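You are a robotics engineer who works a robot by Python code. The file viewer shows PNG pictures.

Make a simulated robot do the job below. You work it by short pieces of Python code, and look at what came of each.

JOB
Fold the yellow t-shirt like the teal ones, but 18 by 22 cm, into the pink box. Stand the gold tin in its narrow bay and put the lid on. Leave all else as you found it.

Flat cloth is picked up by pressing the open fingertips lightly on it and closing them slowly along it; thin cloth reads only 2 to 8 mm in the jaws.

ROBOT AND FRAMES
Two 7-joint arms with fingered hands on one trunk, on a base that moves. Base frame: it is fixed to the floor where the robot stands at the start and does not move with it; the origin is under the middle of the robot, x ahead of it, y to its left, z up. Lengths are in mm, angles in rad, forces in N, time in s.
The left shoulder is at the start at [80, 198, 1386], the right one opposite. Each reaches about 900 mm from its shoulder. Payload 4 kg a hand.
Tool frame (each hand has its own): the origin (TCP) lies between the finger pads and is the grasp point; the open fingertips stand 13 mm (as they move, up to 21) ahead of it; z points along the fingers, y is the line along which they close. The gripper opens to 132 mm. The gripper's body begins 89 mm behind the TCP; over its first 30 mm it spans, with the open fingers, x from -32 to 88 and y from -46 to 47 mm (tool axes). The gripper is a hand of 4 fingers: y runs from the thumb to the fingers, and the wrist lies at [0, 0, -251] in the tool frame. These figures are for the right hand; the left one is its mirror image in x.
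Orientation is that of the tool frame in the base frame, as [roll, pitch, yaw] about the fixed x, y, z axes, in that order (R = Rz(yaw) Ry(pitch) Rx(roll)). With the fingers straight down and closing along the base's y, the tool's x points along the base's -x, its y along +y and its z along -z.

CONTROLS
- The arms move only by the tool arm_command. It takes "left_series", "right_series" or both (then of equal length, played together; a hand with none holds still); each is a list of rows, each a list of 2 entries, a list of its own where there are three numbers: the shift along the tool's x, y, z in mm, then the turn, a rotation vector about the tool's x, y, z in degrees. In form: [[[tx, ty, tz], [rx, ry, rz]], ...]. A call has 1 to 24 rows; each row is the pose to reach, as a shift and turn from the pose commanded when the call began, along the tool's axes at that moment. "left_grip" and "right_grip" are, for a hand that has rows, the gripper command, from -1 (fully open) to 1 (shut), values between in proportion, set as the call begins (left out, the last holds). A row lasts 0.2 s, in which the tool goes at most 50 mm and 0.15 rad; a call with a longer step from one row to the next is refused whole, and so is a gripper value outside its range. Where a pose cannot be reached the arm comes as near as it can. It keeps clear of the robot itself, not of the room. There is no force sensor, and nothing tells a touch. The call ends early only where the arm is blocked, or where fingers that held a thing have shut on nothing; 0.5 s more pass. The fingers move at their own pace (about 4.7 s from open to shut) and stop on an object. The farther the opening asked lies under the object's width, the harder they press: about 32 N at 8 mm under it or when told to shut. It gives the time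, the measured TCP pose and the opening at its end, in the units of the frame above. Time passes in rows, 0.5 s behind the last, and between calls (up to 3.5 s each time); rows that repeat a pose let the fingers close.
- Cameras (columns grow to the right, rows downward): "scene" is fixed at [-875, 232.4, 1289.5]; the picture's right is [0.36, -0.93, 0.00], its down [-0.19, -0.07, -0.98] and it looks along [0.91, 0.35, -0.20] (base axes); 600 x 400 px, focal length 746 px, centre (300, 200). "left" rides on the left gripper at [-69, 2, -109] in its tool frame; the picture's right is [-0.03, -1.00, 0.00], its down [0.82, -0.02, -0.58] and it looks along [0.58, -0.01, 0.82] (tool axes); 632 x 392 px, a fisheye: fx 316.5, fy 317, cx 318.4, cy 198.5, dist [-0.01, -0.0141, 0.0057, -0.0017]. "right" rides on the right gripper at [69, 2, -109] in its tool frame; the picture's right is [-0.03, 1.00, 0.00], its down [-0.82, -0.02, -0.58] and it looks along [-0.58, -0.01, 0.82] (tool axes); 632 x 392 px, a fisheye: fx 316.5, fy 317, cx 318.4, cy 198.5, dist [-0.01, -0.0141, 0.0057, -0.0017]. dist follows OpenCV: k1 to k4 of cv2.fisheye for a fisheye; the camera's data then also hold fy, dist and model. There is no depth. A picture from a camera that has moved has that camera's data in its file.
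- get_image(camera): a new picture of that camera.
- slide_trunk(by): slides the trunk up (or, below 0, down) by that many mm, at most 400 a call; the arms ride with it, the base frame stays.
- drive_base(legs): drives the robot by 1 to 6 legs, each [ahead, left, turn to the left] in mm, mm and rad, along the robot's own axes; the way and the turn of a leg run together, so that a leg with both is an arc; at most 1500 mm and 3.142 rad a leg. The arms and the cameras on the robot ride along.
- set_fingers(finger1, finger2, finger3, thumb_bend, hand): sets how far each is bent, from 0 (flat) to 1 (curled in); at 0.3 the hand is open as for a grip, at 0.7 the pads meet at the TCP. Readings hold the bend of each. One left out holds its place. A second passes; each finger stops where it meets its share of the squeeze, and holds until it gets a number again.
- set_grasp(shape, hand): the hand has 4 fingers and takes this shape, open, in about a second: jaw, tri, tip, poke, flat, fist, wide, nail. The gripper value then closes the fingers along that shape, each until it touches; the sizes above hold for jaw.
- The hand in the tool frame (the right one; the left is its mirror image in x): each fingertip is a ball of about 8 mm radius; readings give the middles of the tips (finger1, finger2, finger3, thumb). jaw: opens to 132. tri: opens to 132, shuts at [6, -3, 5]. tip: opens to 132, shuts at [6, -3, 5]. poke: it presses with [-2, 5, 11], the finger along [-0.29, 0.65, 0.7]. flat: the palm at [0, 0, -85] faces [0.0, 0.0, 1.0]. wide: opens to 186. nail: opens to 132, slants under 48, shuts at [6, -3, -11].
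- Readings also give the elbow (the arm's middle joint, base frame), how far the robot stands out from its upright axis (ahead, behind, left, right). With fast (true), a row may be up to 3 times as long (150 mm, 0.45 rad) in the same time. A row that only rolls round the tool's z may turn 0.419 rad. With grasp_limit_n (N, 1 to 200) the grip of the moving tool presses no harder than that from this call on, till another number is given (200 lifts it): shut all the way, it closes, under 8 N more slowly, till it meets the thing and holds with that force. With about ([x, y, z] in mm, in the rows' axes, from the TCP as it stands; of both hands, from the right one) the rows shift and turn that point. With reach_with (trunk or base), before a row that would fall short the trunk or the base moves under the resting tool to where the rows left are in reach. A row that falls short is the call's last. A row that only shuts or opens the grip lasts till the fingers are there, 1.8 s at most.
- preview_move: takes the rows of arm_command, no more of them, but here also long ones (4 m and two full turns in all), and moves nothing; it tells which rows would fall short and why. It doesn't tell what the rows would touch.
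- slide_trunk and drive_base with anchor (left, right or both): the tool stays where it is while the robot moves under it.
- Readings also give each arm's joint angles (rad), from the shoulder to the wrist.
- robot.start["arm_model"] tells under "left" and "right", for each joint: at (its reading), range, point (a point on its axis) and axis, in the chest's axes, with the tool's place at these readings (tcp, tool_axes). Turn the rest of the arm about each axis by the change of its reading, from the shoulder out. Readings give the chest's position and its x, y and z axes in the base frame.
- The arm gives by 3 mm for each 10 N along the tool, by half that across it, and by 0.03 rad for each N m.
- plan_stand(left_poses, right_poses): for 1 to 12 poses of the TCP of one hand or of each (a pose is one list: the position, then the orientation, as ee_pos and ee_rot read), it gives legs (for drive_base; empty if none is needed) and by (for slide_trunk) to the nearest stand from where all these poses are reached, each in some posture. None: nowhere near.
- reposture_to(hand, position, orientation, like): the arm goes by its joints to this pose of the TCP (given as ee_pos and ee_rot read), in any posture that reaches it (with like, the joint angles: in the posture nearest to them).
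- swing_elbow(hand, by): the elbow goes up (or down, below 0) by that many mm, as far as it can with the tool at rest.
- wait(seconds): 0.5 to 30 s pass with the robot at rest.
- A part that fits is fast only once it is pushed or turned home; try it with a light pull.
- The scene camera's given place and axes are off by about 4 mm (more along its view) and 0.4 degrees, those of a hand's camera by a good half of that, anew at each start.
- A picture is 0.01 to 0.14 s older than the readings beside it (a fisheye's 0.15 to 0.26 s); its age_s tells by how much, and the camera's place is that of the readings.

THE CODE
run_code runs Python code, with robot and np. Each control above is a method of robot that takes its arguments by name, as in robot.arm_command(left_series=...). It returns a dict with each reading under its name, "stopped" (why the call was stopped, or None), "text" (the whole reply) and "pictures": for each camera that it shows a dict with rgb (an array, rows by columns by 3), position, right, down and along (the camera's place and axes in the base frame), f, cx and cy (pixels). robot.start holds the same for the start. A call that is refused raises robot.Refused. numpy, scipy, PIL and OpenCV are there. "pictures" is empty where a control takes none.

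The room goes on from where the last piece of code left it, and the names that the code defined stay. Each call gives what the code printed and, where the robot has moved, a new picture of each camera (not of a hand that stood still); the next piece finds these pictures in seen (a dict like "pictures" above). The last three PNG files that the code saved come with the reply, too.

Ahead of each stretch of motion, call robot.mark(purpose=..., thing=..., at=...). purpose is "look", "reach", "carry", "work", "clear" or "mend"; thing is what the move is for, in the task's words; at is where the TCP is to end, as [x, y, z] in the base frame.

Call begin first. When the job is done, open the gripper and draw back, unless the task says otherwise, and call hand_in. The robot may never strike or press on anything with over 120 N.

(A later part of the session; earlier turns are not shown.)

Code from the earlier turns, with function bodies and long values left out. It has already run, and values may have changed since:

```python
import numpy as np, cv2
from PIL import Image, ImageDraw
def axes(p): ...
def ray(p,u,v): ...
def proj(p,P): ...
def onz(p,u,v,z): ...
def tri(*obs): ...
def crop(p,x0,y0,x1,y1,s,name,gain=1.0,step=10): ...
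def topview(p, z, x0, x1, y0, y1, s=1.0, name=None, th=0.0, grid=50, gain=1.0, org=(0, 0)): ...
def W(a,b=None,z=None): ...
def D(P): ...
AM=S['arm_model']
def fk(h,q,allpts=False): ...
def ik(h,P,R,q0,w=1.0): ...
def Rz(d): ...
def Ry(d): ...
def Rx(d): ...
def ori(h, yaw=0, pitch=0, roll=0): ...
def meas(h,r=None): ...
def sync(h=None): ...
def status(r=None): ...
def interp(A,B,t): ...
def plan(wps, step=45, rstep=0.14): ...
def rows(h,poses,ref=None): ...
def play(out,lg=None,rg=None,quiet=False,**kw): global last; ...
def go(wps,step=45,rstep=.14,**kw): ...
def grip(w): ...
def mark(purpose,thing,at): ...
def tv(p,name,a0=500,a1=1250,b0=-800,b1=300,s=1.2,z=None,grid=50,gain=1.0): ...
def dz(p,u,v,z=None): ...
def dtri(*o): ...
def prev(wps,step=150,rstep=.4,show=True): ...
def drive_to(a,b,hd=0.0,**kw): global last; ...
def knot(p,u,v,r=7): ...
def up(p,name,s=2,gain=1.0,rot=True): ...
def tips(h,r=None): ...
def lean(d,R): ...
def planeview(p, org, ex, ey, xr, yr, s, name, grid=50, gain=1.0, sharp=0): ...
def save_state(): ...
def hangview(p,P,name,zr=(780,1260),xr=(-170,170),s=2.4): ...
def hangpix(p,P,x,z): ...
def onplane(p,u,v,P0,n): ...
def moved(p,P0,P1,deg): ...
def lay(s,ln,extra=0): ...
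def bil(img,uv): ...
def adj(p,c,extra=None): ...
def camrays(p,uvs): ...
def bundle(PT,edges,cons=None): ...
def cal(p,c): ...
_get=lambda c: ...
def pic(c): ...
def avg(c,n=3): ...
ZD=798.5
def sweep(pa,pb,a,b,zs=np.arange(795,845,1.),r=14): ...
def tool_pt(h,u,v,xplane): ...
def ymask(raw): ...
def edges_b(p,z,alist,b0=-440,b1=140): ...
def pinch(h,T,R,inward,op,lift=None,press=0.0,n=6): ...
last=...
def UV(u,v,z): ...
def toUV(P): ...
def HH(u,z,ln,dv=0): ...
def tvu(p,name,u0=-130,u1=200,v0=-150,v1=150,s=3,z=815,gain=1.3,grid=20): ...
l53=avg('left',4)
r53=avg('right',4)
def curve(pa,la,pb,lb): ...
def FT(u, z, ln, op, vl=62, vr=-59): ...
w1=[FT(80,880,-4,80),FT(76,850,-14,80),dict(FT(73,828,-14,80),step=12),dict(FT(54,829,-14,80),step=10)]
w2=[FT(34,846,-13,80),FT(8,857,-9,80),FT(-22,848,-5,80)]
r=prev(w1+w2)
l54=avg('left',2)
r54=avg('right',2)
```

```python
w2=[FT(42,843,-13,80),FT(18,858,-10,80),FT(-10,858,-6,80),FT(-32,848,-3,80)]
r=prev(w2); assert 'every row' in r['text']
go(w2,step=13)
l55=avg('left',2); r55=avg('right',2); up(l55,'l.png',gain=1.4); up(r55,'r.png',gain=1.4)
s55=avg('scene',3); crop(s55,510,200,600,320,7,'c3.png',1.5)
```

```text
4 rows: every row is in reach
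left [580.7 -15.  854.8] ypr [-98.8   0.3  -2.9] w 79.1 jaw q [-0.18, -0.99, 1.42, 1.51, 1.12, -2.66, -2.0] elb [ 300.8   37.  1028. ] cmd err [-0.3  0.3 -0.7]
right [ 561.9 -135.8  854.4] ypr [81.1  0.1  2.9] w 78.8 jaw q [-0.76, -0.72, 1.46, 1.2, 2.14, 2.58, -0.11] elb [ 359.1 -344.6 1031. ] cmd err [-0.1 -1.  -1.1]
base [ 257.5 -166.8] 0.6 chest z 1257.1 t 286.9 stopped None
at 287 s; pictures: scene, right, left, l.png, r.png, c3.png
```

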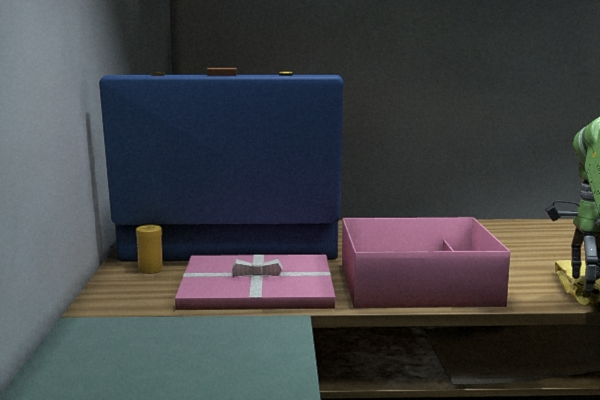

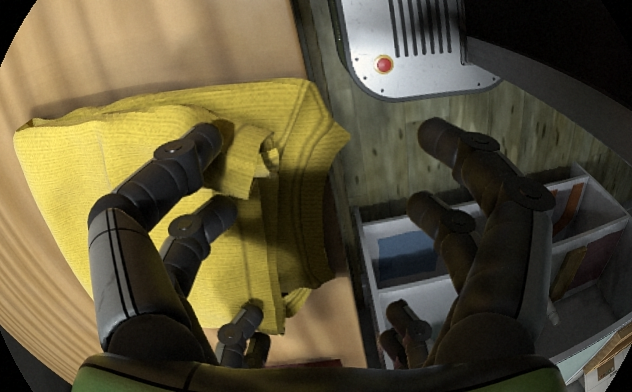

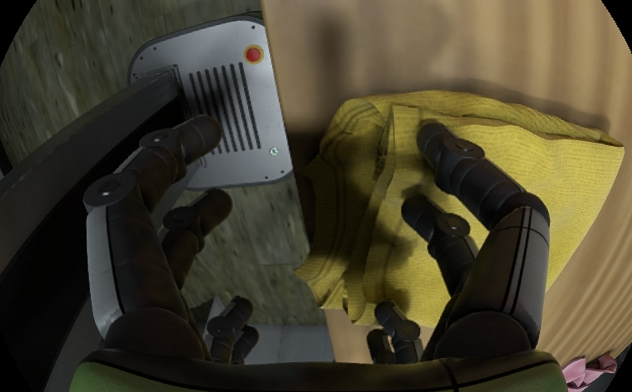

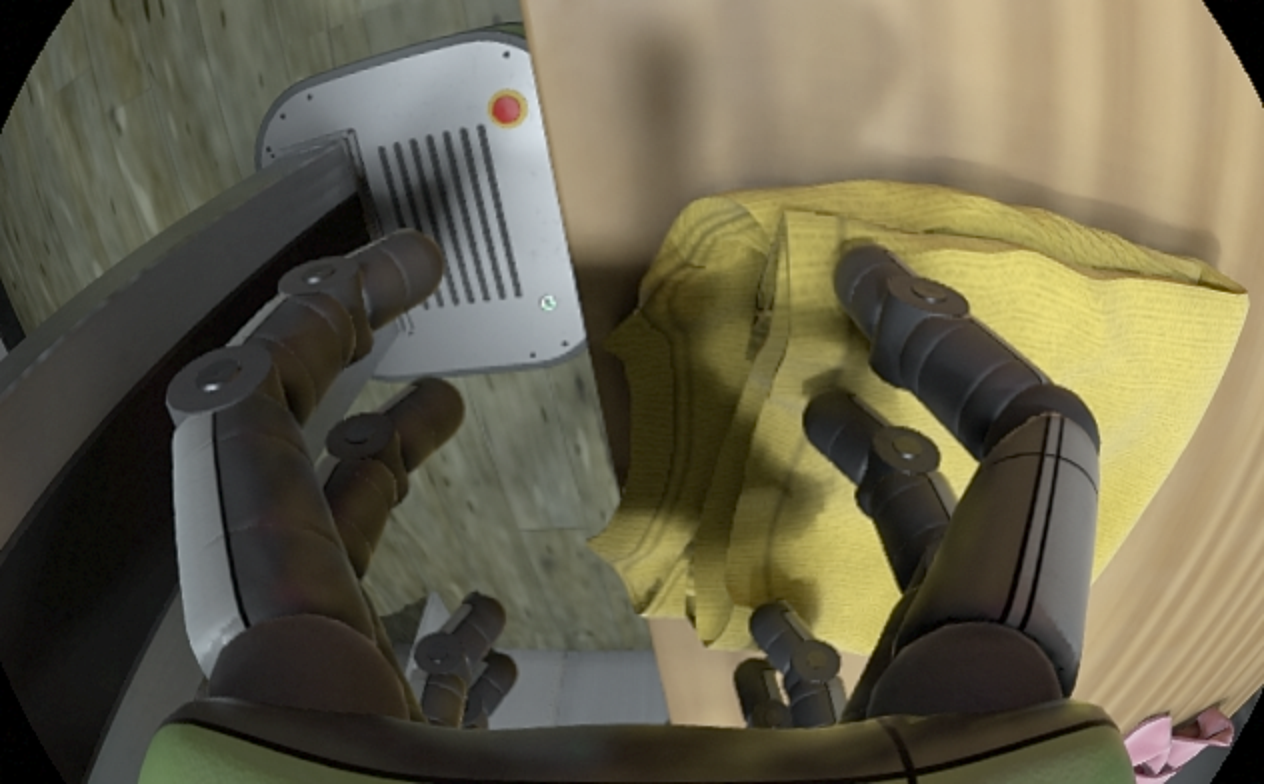

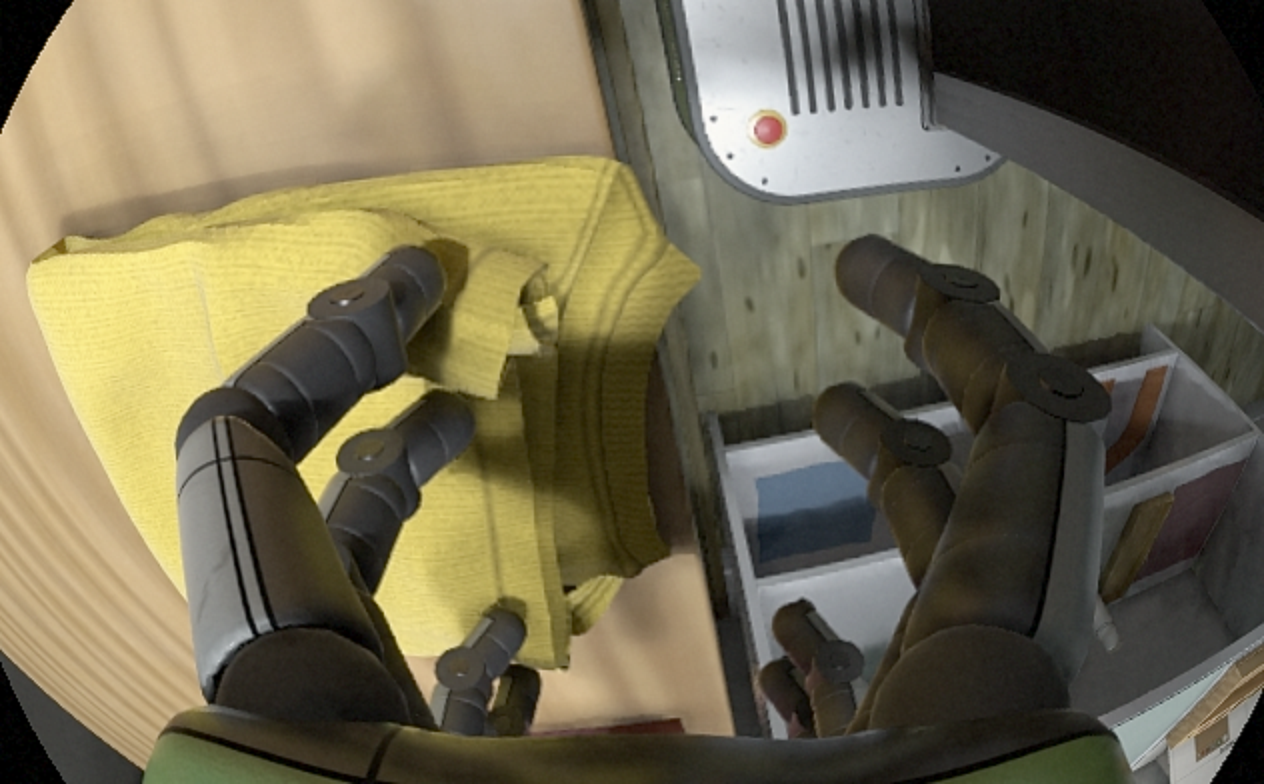

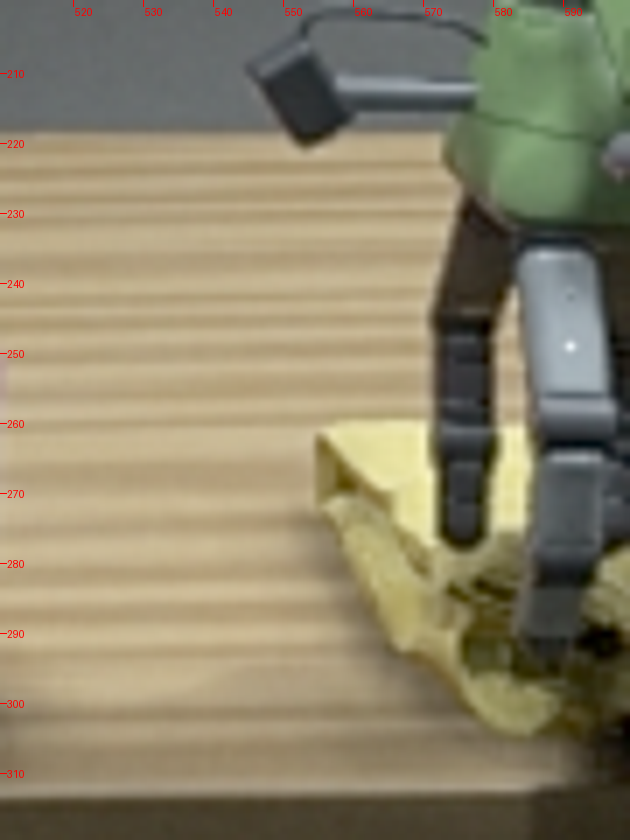

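```python
l55=avg('left',4); r55=avg('right',4)
crop(r55,130,60,370,240,4,'c1.png',1.5); tvu(l55,'tl.png',z=825,gain=1.5); tvu(r55,'tr.png',z=825,gain=1.5)
```

```text
at 287 s; pictures: c1.png, tl.png, tr.png
```

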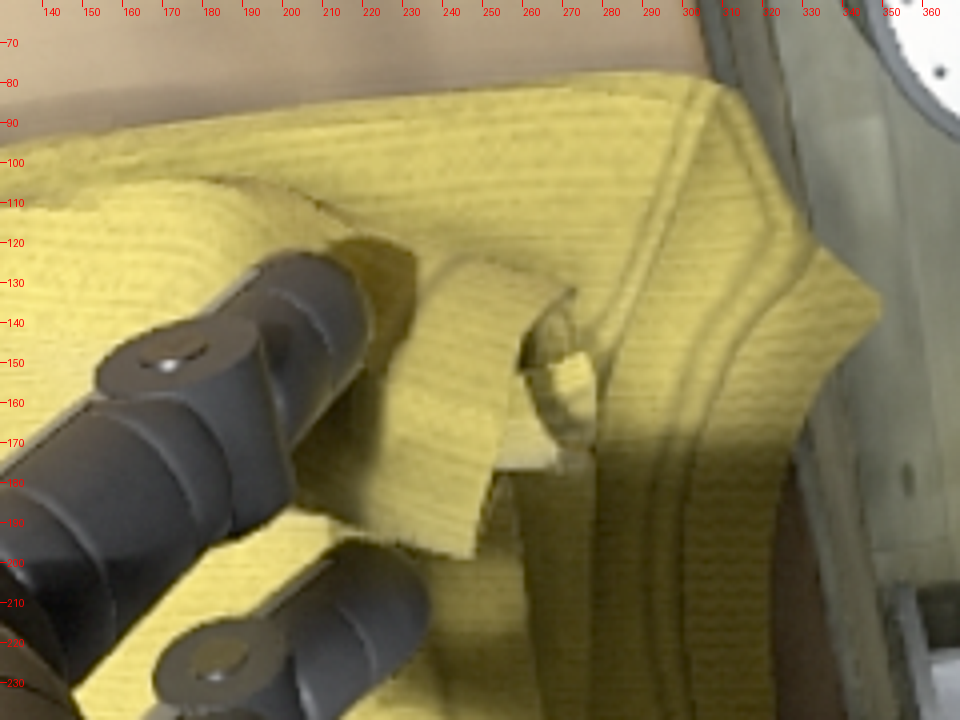

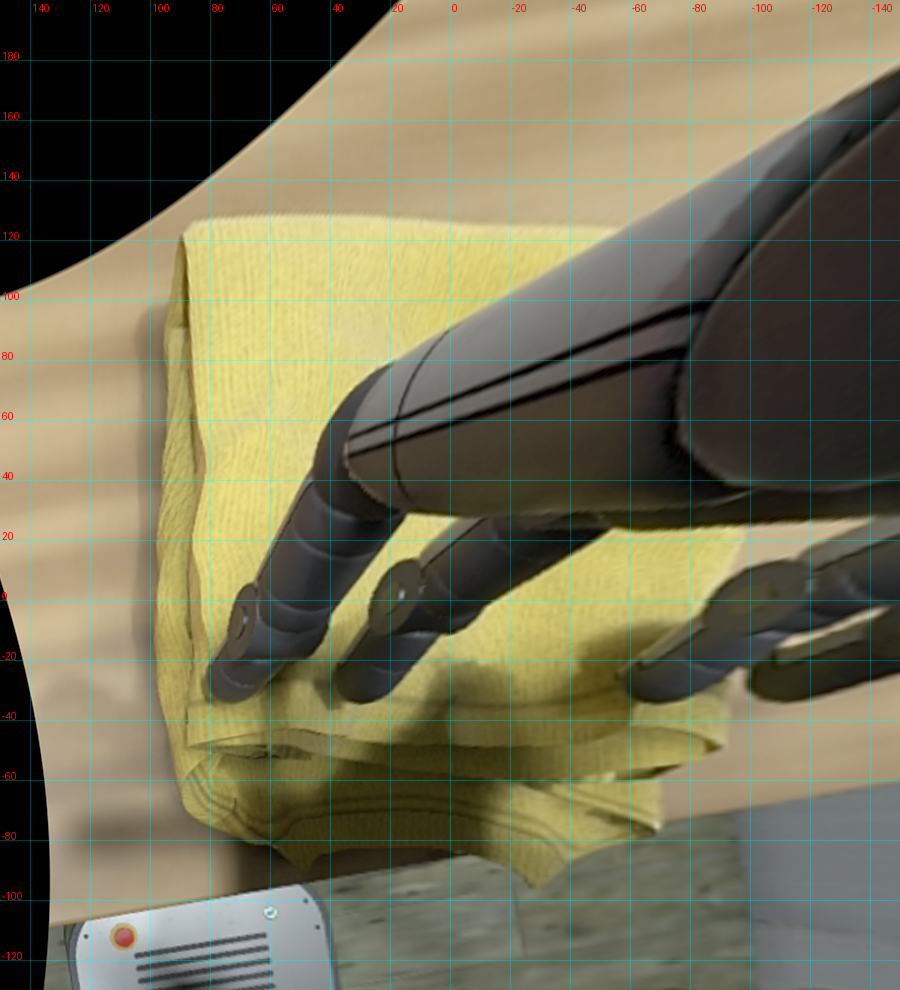

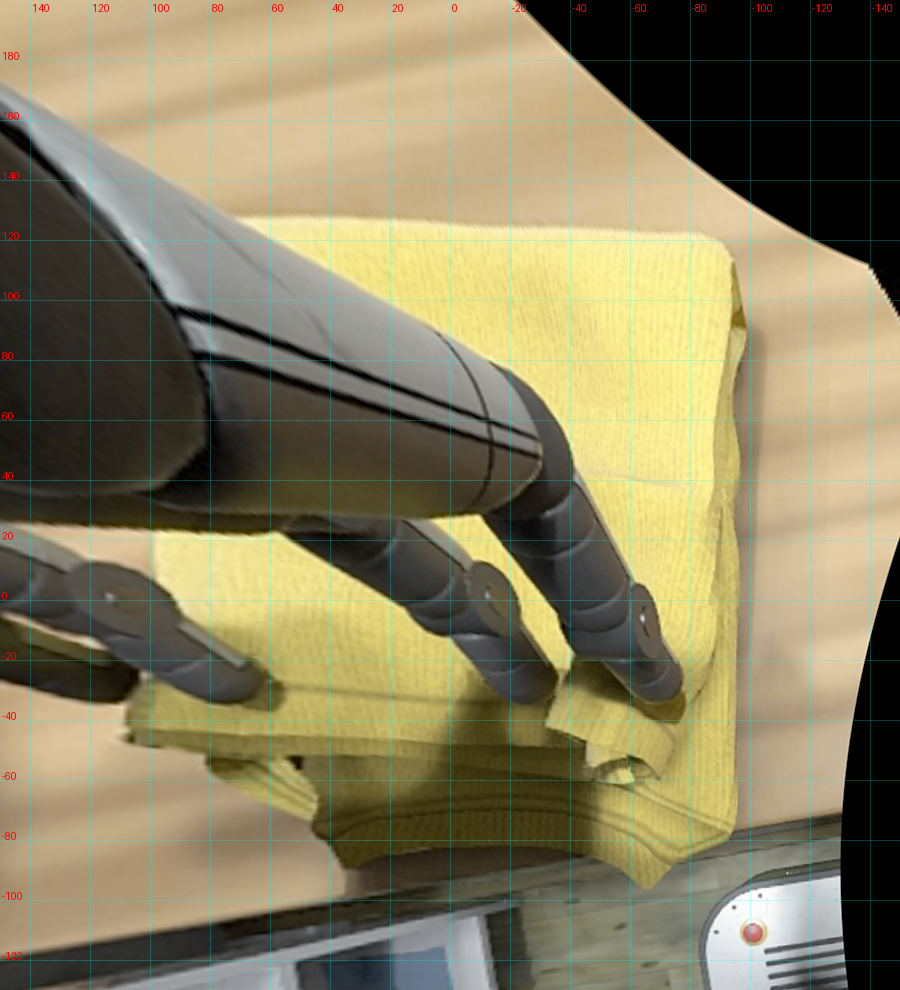

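```python
def sim(h,poses,base,cz,q0=None,hd=0):
    q=np.array(last[h+'_joint angles'] if q0 is None else q0); out=[]; rg=np.array(AM[h]['range']); Rb=Rz(hd)
    for p,R in poses:
        P=Rb.T@(np.array(p)-[base[0],base[1],cz]); q,e=ik(h,P,Rb.T@R,q)
        _,_,pts=fk(h,q,True)
        out.append((np.round(p).tolist(),round(e,1),q.round(2).tolist(),round(float(np.min(np.minimum(q-rg[:,0],rg[:,1]-q))),2),(Rb@pts[3]+[base[0],base[1],cz]).round().tolist()))
    return out,q
def PAIR(a,b,z,ln,yw=0.8,half=61.5):
    Ra=Rz(yw)@Ry(-ln); lat=Rz(yw)@np.array([0,1,0.]); c=np.array([a,b,z],float)
    return dict(left=(c+lat*half,Ra@ori('left',-90,0)),right=(c-lat*half,Ra@ori('right',90,0)))
def dens(ws,h,n=4):
    out=[]
    for a,b in zip(ws[:-1],ws[1:]): out+=[interp(a[h],b[h],(i+1)/n) for i in range(n)]
    return out
seq=[PAIR(578,-78,815,15,-11.5),PAIR(560,-80,800,40,-5),PAIR(548,-82,808,60),PAIR(600,-82,900,45),PAIR(660,-82,1000,25),PAIR(660,-82,1100,20)]
for base,cz in [((160,-82),1257),((110,-82),1257),((60,-82),1257)]:
    print(base,cz)
    for h in('left','right'):
        o,q=sim(h,[seq[0][h]]*3+dens(seq,h),base,cz)
        for x in o[2::4]: print('  ',h,x)
```

```text
(160, -82) 1257
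   left ([590.0, -18.0, 815.0], np.float64(0.0), [-0.39, -0.61, 1.08, 1.45, 0.64, -2.05, -2.27], 0.54, [251.0, 110.0, 987.0])
   left ([565.0, -19.0, 800.0], np.float64(0.0), [-0.62, -0.86, 0.78, 1.81, 0.01, -1.35, -2.17], 0.3, [156.0, 175.0, 977.0])
   left ([547.0, -21.0, 808.0], np.float64(0.0), [-0.99, -0.86, 0.58, 1.83, -0.63, -1.27, -1.51], 0.29, [163.0, 231.0, 976.0])
   left ([599.0, -21.0, 900.0], np.float64(0.0), [-0.65, -0.81, 0.95, 1.87, 0.03, -1.63, -2.05], 0.34, [189.0, 152.0, 980.0])
   left ([659.0, -21.0, 1000.0], np.float64(0.0), [-0.41, -0.46, 1.52, 1.23, 0.73, -2.4, -1.9], 0.14, [320.0, 79.0, 1055.0])
   left ([659.0, -21.0, 1100.0], np.float64(23.2), [-0.39, -0.2, 1.66, 0.97, 1.14, -2.86, -1.55], 0.0, [366.0, 63.0, 1110.0])
   right ([566.0, -138.0, 815.0], np.float64(0.0), [-0.53, -0.71, 1.22, 1.36, 2.27, 2.06, 0.0], 0.43, [242.0, -279.0, 1001.0])
   right ([555.0, -141.0, 800.0], np.float64(0.0), [-0.78, -0.9, 0.94, 1.67, 2.17, 1.49, 0.48], 0.25, [175.0, -343.0, 987.0])
   right ([549.0, -143.0, 808.0], np.float64(0.0), [-0.97, -0.95, 0.72, 1.74, 1.83, 1.19, 0.96], 0.2, [160.0, -396.0, 988.0])
   right ([601.0, -143.0, 900.0], np.float64(0.0), [-0.63, -0.95, 1.14, 1.75, 2.25, 1.53, 0.15], 0.2, [183.0, -322.0, 1002.0])
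   right ([661.0, -143.0, 1000.0], np.float64(0.0), [-0.41, -0.55, 1.66, 1.11, 2.15, 2.28, -0.51], 0.0, [312.0, -249.0, 1071.0])
   right ([661.0, -143.0, 1100.0], np.float64(21.9), [-0.38, -0.19, 1.66, 0.97, 1.7, 2.86, -1.02], 0.0, [368.0, -228.0, 1111.0])
(110, -82) 1257
   left ([590.0, -18.0, 815.0], np.float64(0.0), [-0.34, -0.42, 1.04, 1.3, 0.65, -2.04, -2.33], 0.62, [245.0, 95.0, 988.0])
   left ([565.0, -19.0, 800.0], np.float64(0.0), [-0.51, -0.71, 0.79, 1.69, 0.09, -1.34, -2.31], 0.44, [137.0, 144.0, 966.0])
   left ([547.0, -21.0, 808.0], np.float64(0.0), [-0.78, -0.75, 0.58, 1.77, -0.58, -1.09, -1.76], 0.4, [112.0, 191.0, 963.0])
   left ([599.0, -21.0, 900.0], np.float64(0.0), [-0.53, -0.65, 0.94, 1.74, 0.09, -1.61, -2.16], 0.5, [173.0, 124.0, 973.0])
   left ([659.0, -21.0, 1000.0], np.float64(0.0), [-0.36, -0.22, 1.38, 1.11, 0.72, -2.36, -1.97], 0.28, [312.0, 68.0, 1060.0])
   left ([659.0, -21.0, 1100.0], np.float64(0.0), [-0.34, 0.03, 1.66, 0.67, 1.06, -2.75, -1.68], 0.0, [347.0, 59.0, 1145.0])
   right ([566.0, -138.0, 815.0], np.float64(0.0), [-0.46, -0.53, 1.2, 1.2, 2.3, 2.04, -0.05], 0.46, [231.0, -260.0, 1003.0])
   right ([555.0, -141.0, 800.0], np.float64(0.0), [-0.64, -0.78, 0.96, 1.55, 2.25, 1.44, 0.37], 0.38, [148.0, -311.0, 979.0])
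   right ([549.0, -143.0, 808.0], np.float64(0.0), [-0.76, -0.85, 0.74, 1.66, 2.0, 1.01, 0.82], 0.3, [110.0, -355.0, 975.0])
   right ([601.0, -143.0, 900.0], np.float64(0.0), [-0.52, -0.79, 1.15, 1.6, 2.34, 1.5, 0.05], 0.36, [167.0, -293.0, 995.0])
   right ([661.0, -143.0, 1000.0], np.float64(0.0), [-0.35, -0.3, 1.56, 0.94, 2.2, 2.22, -0.51], 0.1, [302.0, -238.0, 1079.0])
   right ([661.0, -143.0, 1100.0], np.float64(0.0), [-0.34, 0.03, 1.66, 0.66, 1.85, 2.73, -0.92], 0.0, [347.0, -225.0, 1146.0])
(60, -82) 1257
   left ([590.0, -18.0, 815.0], np.float64(0.0), [-0.3, -0.21, 0.96, 1.15, 0.64, -2.0, -2.38], 0.62, [239.0, 84.0, 994.0])
   left ([565.0, -19.0, 800.0], np.float64(0.0), [-0.42, -0.55, 0.78, 1.57, 0.15, -1.35, -2.4], 0.6, [126.0, 121.0, 959.0])
   left ([547.0, -21.0, 808.0], np.float64(0.0), [-0.63, -0.63, 0.57, 1.68, -0.5, -0.99, -1.95], 0.53, [81.0, 157.0, 952.0])
   left ([599.0, -21.0, 900.0], np.float64(0.0), [-0.45, -0.48, 0.92, 1.61, 0.14, -1.58, -2.25], 0.67, [162.0, 103.0, 971.0])
   left ([659.0, -21.0, 1000.0], np.float64(0.0), [-0.32, 0.02, 1.22, 1.0, 0.69, -2.29, -2.04], 0.44, [304.0, 60.0, 1069.0])
   left ([659.0, -21.0, 1100.0], np.float64(0.0), [-0.3, 0.27, 1.45, 0.59, 0.96, -2.61, -1.82], 0.21, [336.0, 53.0, 1157.0])
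   right ([566.0, -138.0, 815.0], np.float64(0.0), [-0.4, -0.33, 1.13, 1.05, 2.33, 2.0, -0.08], 0.53, [223.0, -244.0, 1008.0])
   right ([555.0, -141.0, 800.0], np.float64(0.0), [-0.54, -0.62, 0.95, 1.42, 2.32, 1.41, 0.27], 0.53, [131.0, -285.0, 973.0])
   right ([549.0, -143.0, 808.0], np.float64(0.0), [-0.61, -0.72, 0.74, 1.57, 2.14, 0.91, 0.67], 0.43, [80.0, -321.0, 964.0])
   right ([601.0, -143.0, 900.0], np.float64(0.0), [-0.44, -0.6, 1.12, 1.45, 2.4, 1.49, -0.02], 0.47, [157.0, -272.0, 991.0])
   right ([661.0, -143.0, 1000.0], np.float64(0.0), [-0.32, -0.05, 1.39, 0.82, 2.25, 2.17, -0.51], 0.27, [295.0, -230.0, 1087.0])
   right ([661.0, -143.0, 1100.0], np.float64(0.0), [-0.3, 0.26, 1.55, 0.45, 2.06, 2.49, -0.74], 0.11, [328.0, -222.0, 1170.0])
at 287 s; pictures: none, as the robot has not moved
```

```python
mark('reach','yellow t-shirt',(578,-78,815))
drive_to(110,-82,0.0,anchor='both')
l56=avg('left',3); r56=avg('right',3); tvu(l56,'tl.png',z=822,gain=1.5); tvu(r56,'tr.png',z=822,gain=1.5)
print([toUV(t).round() for t in tips('left')],[toUV(t).round() for t in tips('right')])
```

```text
left [580.9 -15.5 853.9] ypr [-98.9   0.2  -2.8] w 79.1 jaw q [-0.31, -0.25, 1.27, 0.88, 1.04, -2.56, -1.95] elb [ 306.1   76.9 1038. ] cmd err [0. 0. 0.]
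right [ 561.7 -135.9  853.8] ypr [81.1  0.1  3.1] w 78.8 jaw q [-0.36, -0.34, 1.38, 0.84, 2.19, 2.5, -0.46] elb [ 290.  -243.3 1045.9] cmd err [0. 0. 0.]
base [109.4 -82.5] -0.2 chest z 1257.1 t 291.3 stopped None
[array([-128.,   80.,  851.]), array([-128.,   43.,  852.]), array([-32.,  44., 847.]), array([-32.,  80., 847.])] [array([-128.,  -78.,  851.]), array([-128.,  -42.,  851.]), array([-34., -42., 847.]), array([-32., -78., 847.])]
at 291 s; pictures: scene, tl.png, tr.png
```

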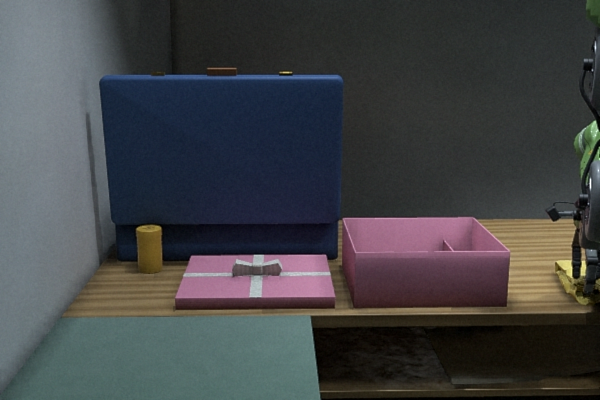

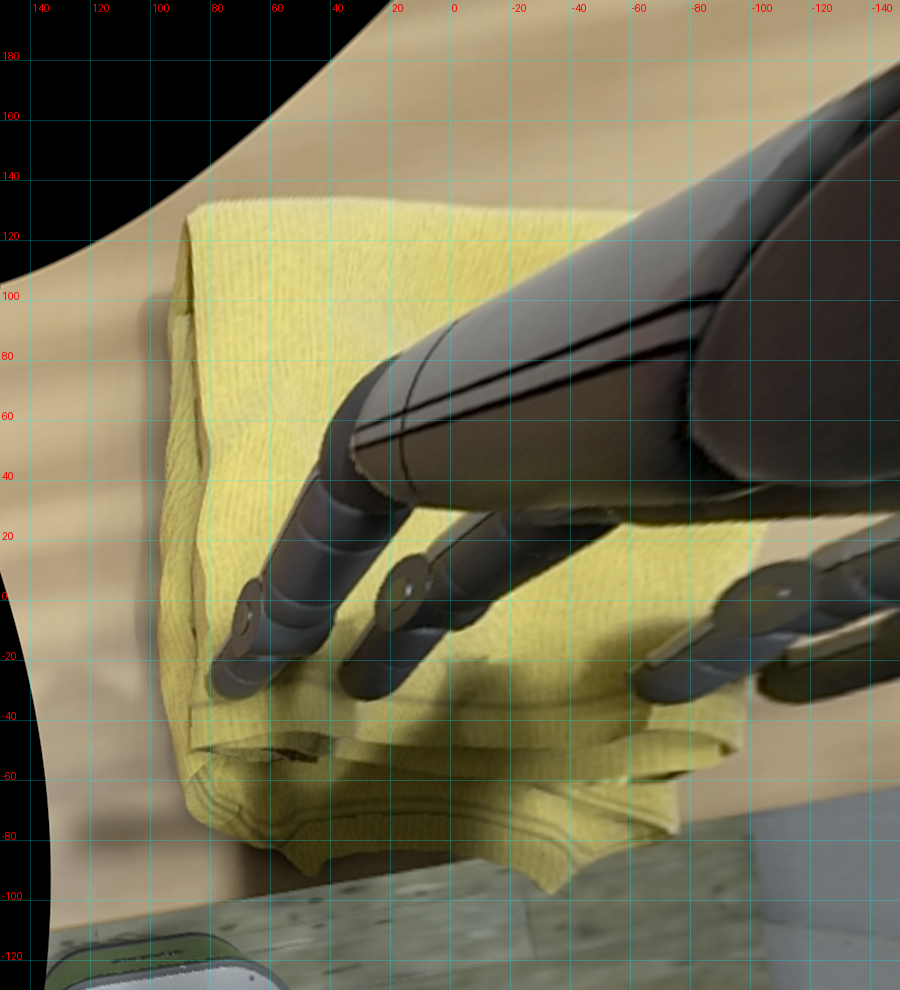

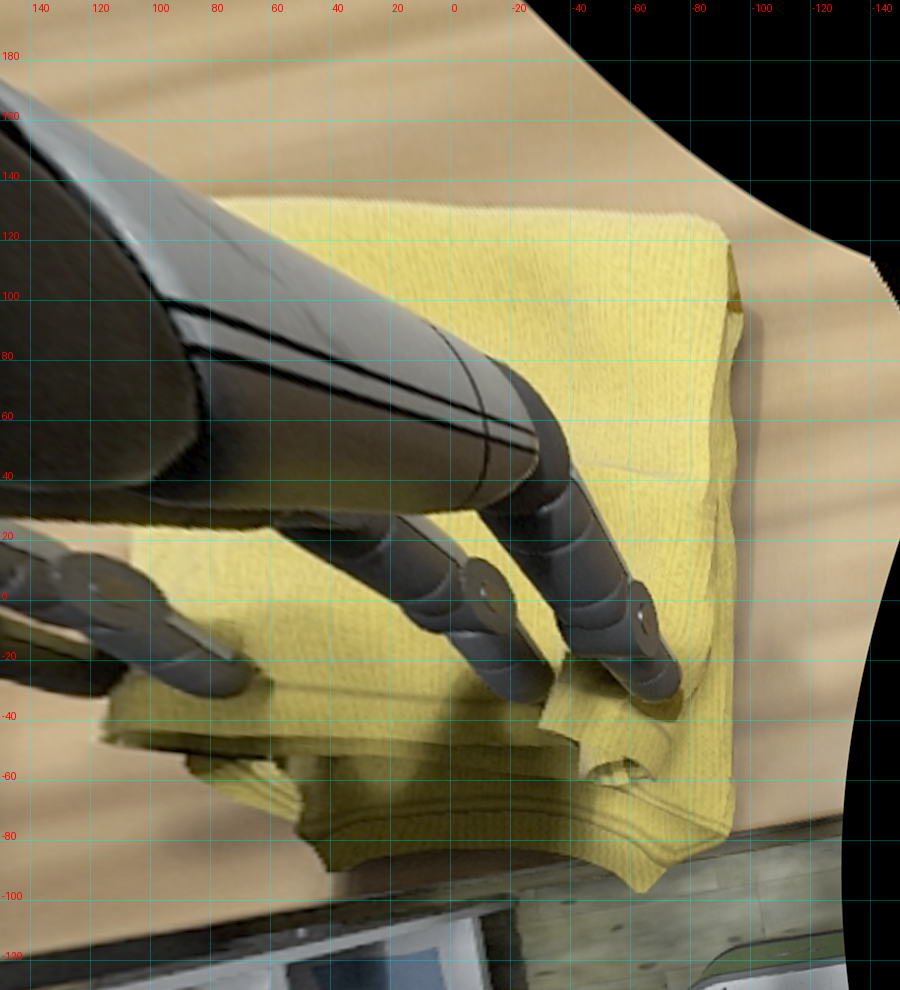

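```python
tv(l56,'tl.png',500,700,-150,100,4,z=ZD,grid=10,gain=1.5); tv(r56,'tr.png',500,700,-280,-30,4,z=ZD,grid=10,gain=1.5)
def FP(a,b,z,ln,op,yw,half=61.0):
    l=np.radians(ln); h=op/2+8; du=-h*np.cos(l)-5*np.sin(l); dzz=-h*np.sin(l)+5*np.cos(l)
    f=Rz(yw)@np.array([du,0,0]); return PAIR(a+f[0],b+f[1],z+dzz,ln,yw,half)
wd=[FP(626,-84.2,840,0,79,-11.3),dict(FP(626,-84.2,822,0,79,-11.3),step=10),FP(608,-84,822,12,79,-7),FP(590,-84,822,35,79,-3),FP(574,-84,822,55,79,0.8)]
r=prev(wd+[PAIR(545,-84,813.5,60,0.8,61)])
```

```text
8 rows: every row is in reach
at 291 s; pictures: scene, tl.png, tr.png
```

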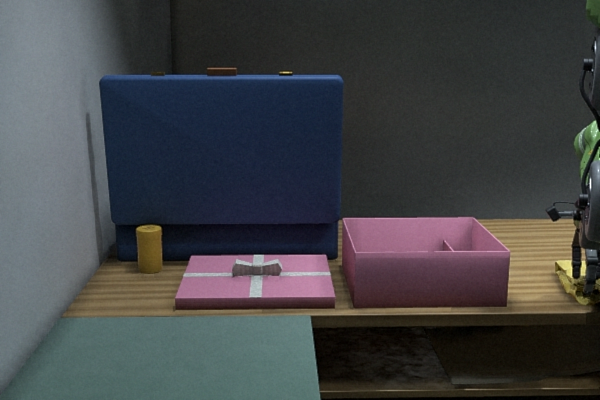

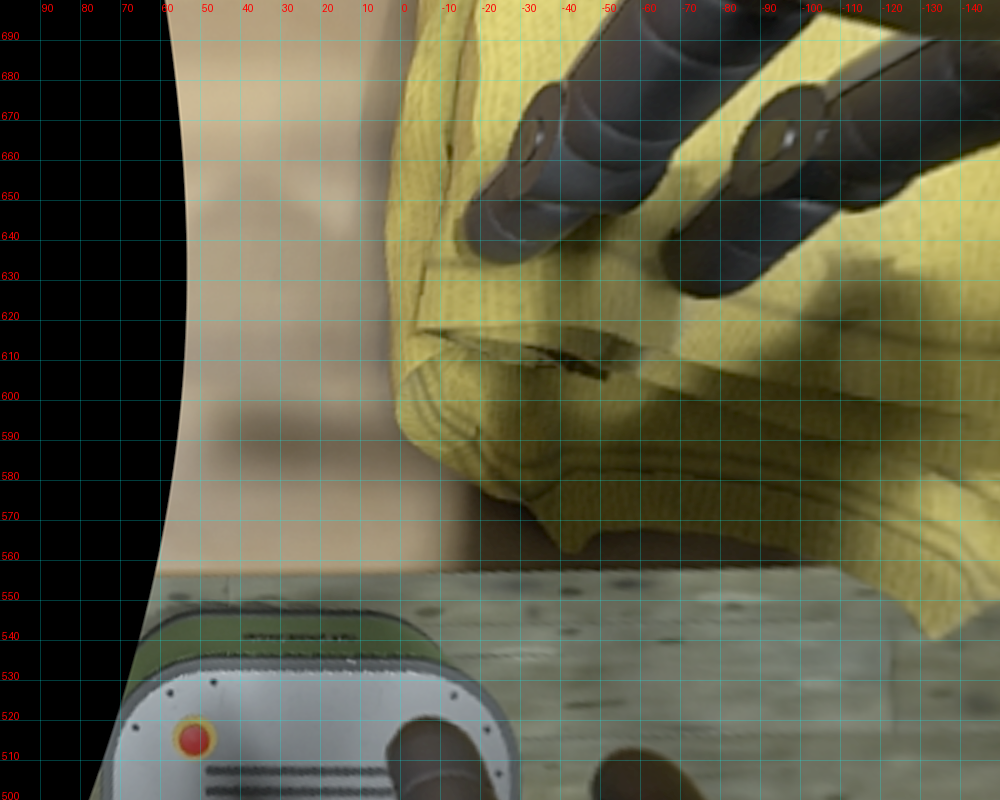

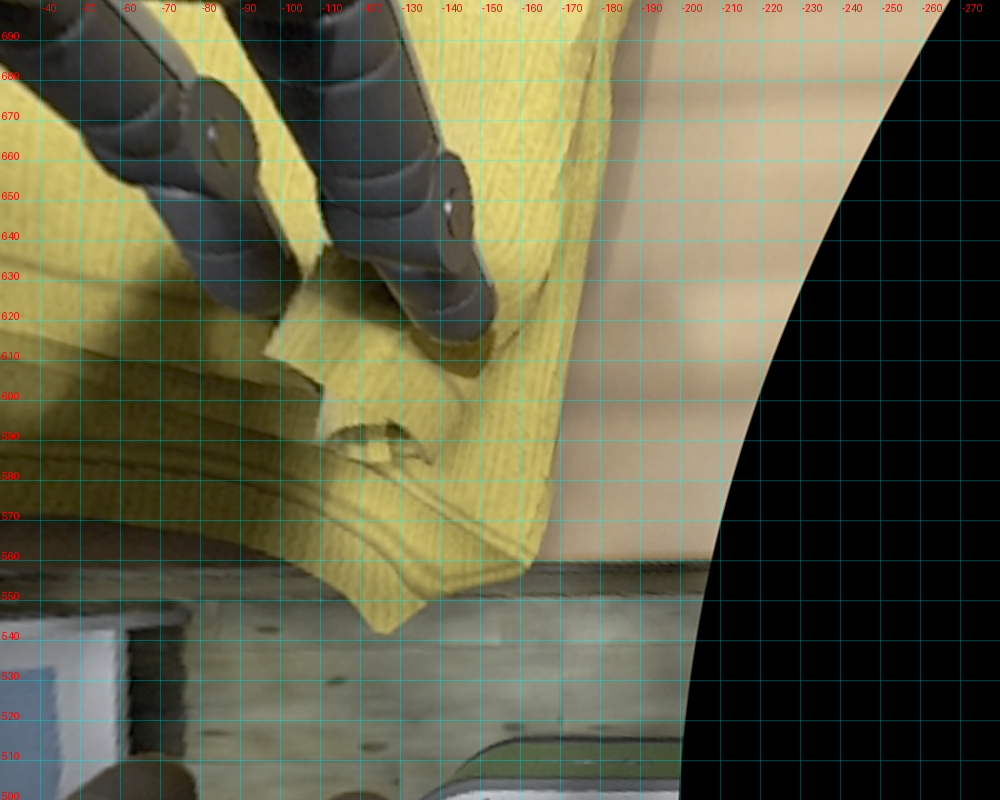

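```python
mark('reach','yellow t-shirt',(542,-84,786))
wd=[FP(624,-84,838,0,79,-11.3),dict(FP(624,-84,822,0,79,-11.3),step=9),FP(607,-84,822,12,79,-7),FP(590,-84,822,35,79,-3),FP(574,-84,822,55,79,0.8)]
go(wd,step=14,rstep=.11)
print(tips('left').round(),tips('right').round())
l57=avg('left',2); r57=avg('right',2); up(l57,'l.png',gain=1.5); up(r57,'r.png',gain=1.5)
s57=avg('scene',3); crop(s57,510,220,600,350,7,'c3.png',1.5)
```

```text
left [541.2 -23.7 786.3] ypr [-89.4  -0.2  55.1] w 80.2 jaw q [-0.77, -0.73, 0.57, 1.75, -0.48, -1.13, -1.8] elb [116.5 187.  961. ] cmd err [-0.6 -0.2  0.3]
right [ 543.  -145.4  785.7] ypr [ 90.6  -0.1 -55.1] w 79.0 jaw q [-0.74, -0.8, 0.68, 1.68, 2.09, 1.05, 0.72] elb [ 110.2 -351.9  969. ] cmd err [-0.5  0.  -0.3]
base [109.4 -82.5] -0.2 chest z 1257.1 t 294.6 stopped None
[[518.  -6. 744.]
 [518. -42. 744.]
 [573. -41. 823.]
 [572.  -5. 823.]] [[ 520. -163.  743.]
 [ 520. -128.  744.]
 [ 574. -127.  823.]
 [ 574. -163.  822.]]
at 295 s; pictures: scene, right, left, l.png, r.png, c3.png
```

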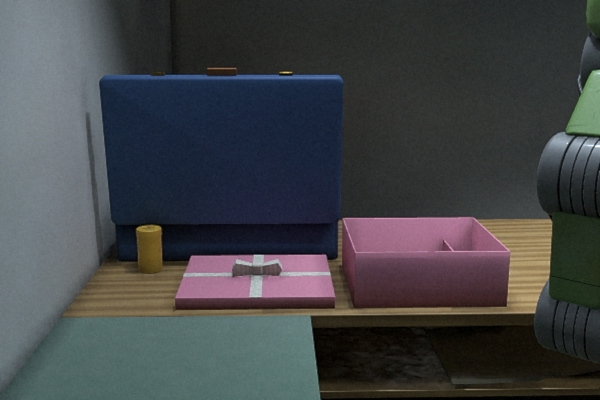

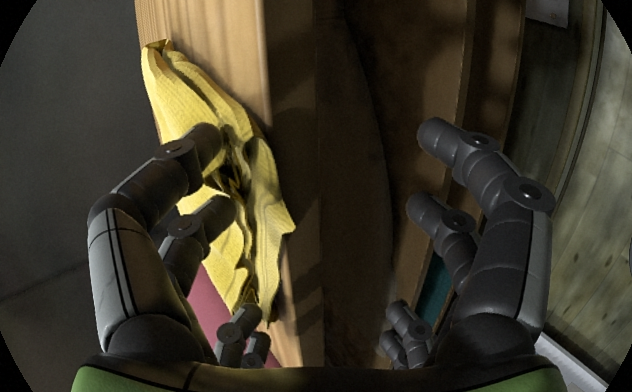

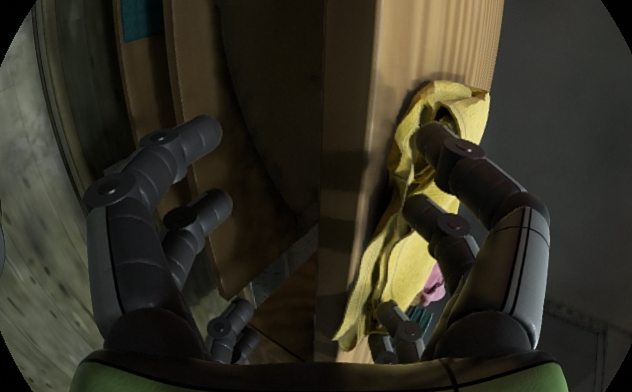

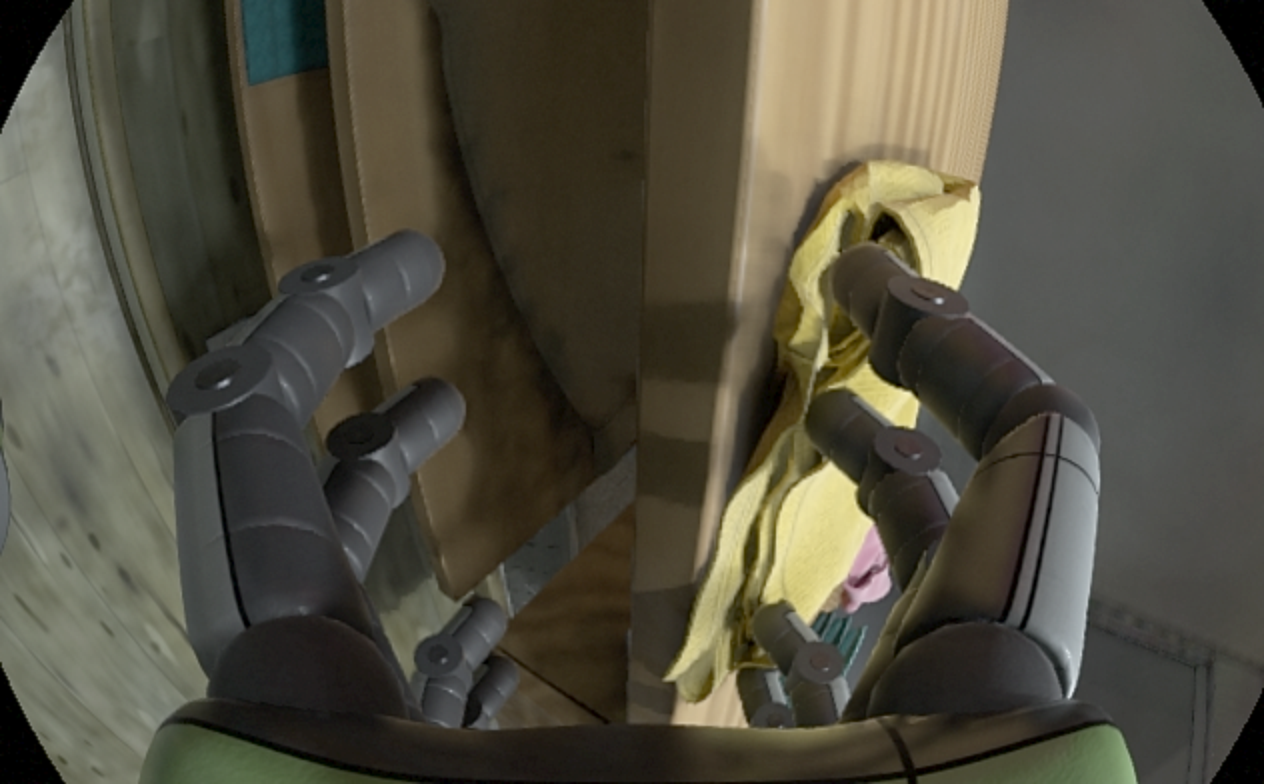

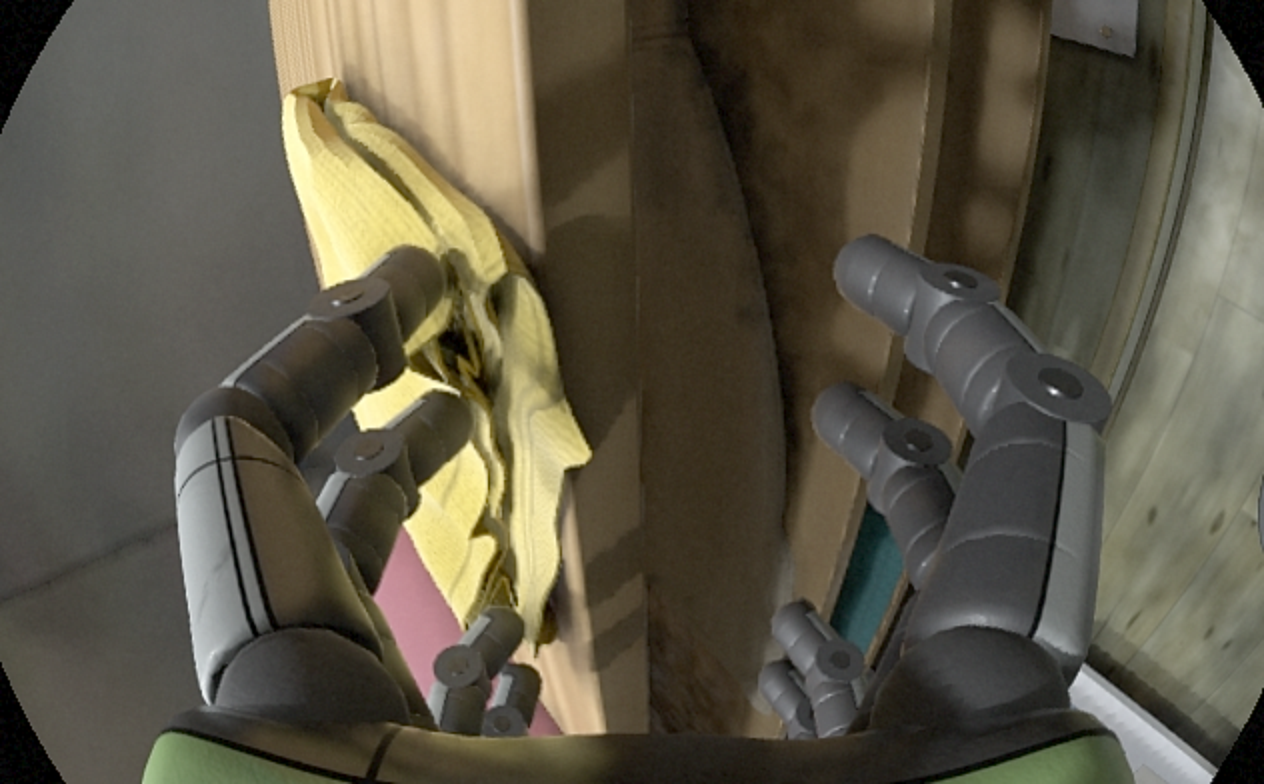

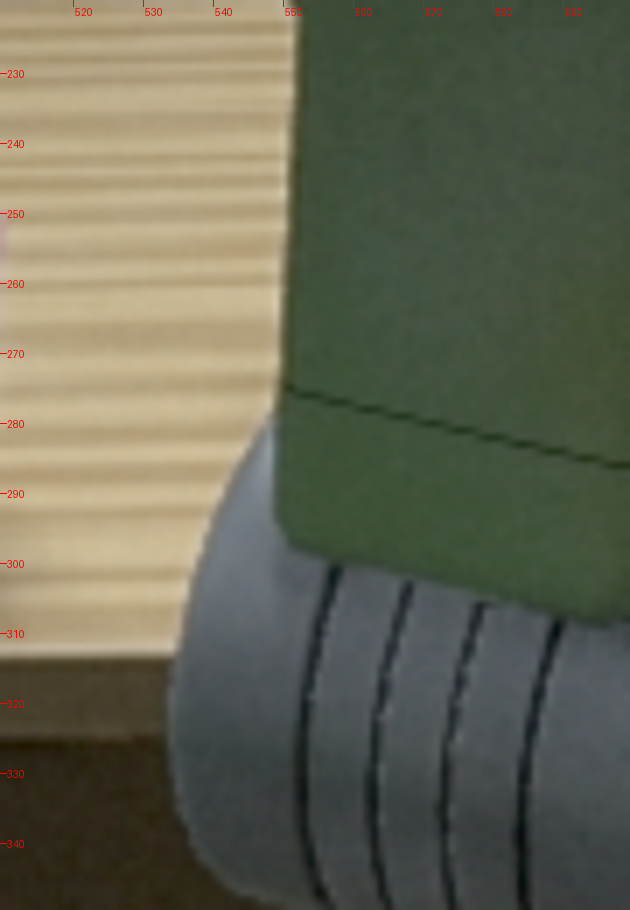

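```python
l57=avg('left',4); r57=avg('right',4)
def rotcrop(p,x0,y0,x1,y1,s,name,k,gain=1.3):
    crop(p,x0,y0,x1,y1,s,name,gain); Image.open(name).rotate(k,expand=True).save(name)
crop(l57,320,70,500,365,4,'c1.png',1.2); crop(r57,130,30,310,340,4,'c2.png',1.2)
for nm,pl,pr in [('R collar tip',(333,340),(296,230)),('L collar tip',(392,176),(268,327))]:
    P=dtri((l57,*pl),(r57,*pr)); print(nm,P)
tv(l57,'tl.png',500,820,-220,60,3,z=812,grid=20,gain=1.2)
```

```text
R collar tip (array([ 537.6, -129.8,  801.9]), [1.2, 1.2])
L collar tip (array([566.5, -24.4, 810.8]), [2.6, 2.6])
at 295 s; pictures: c1.png, c2.png, tl.png
```

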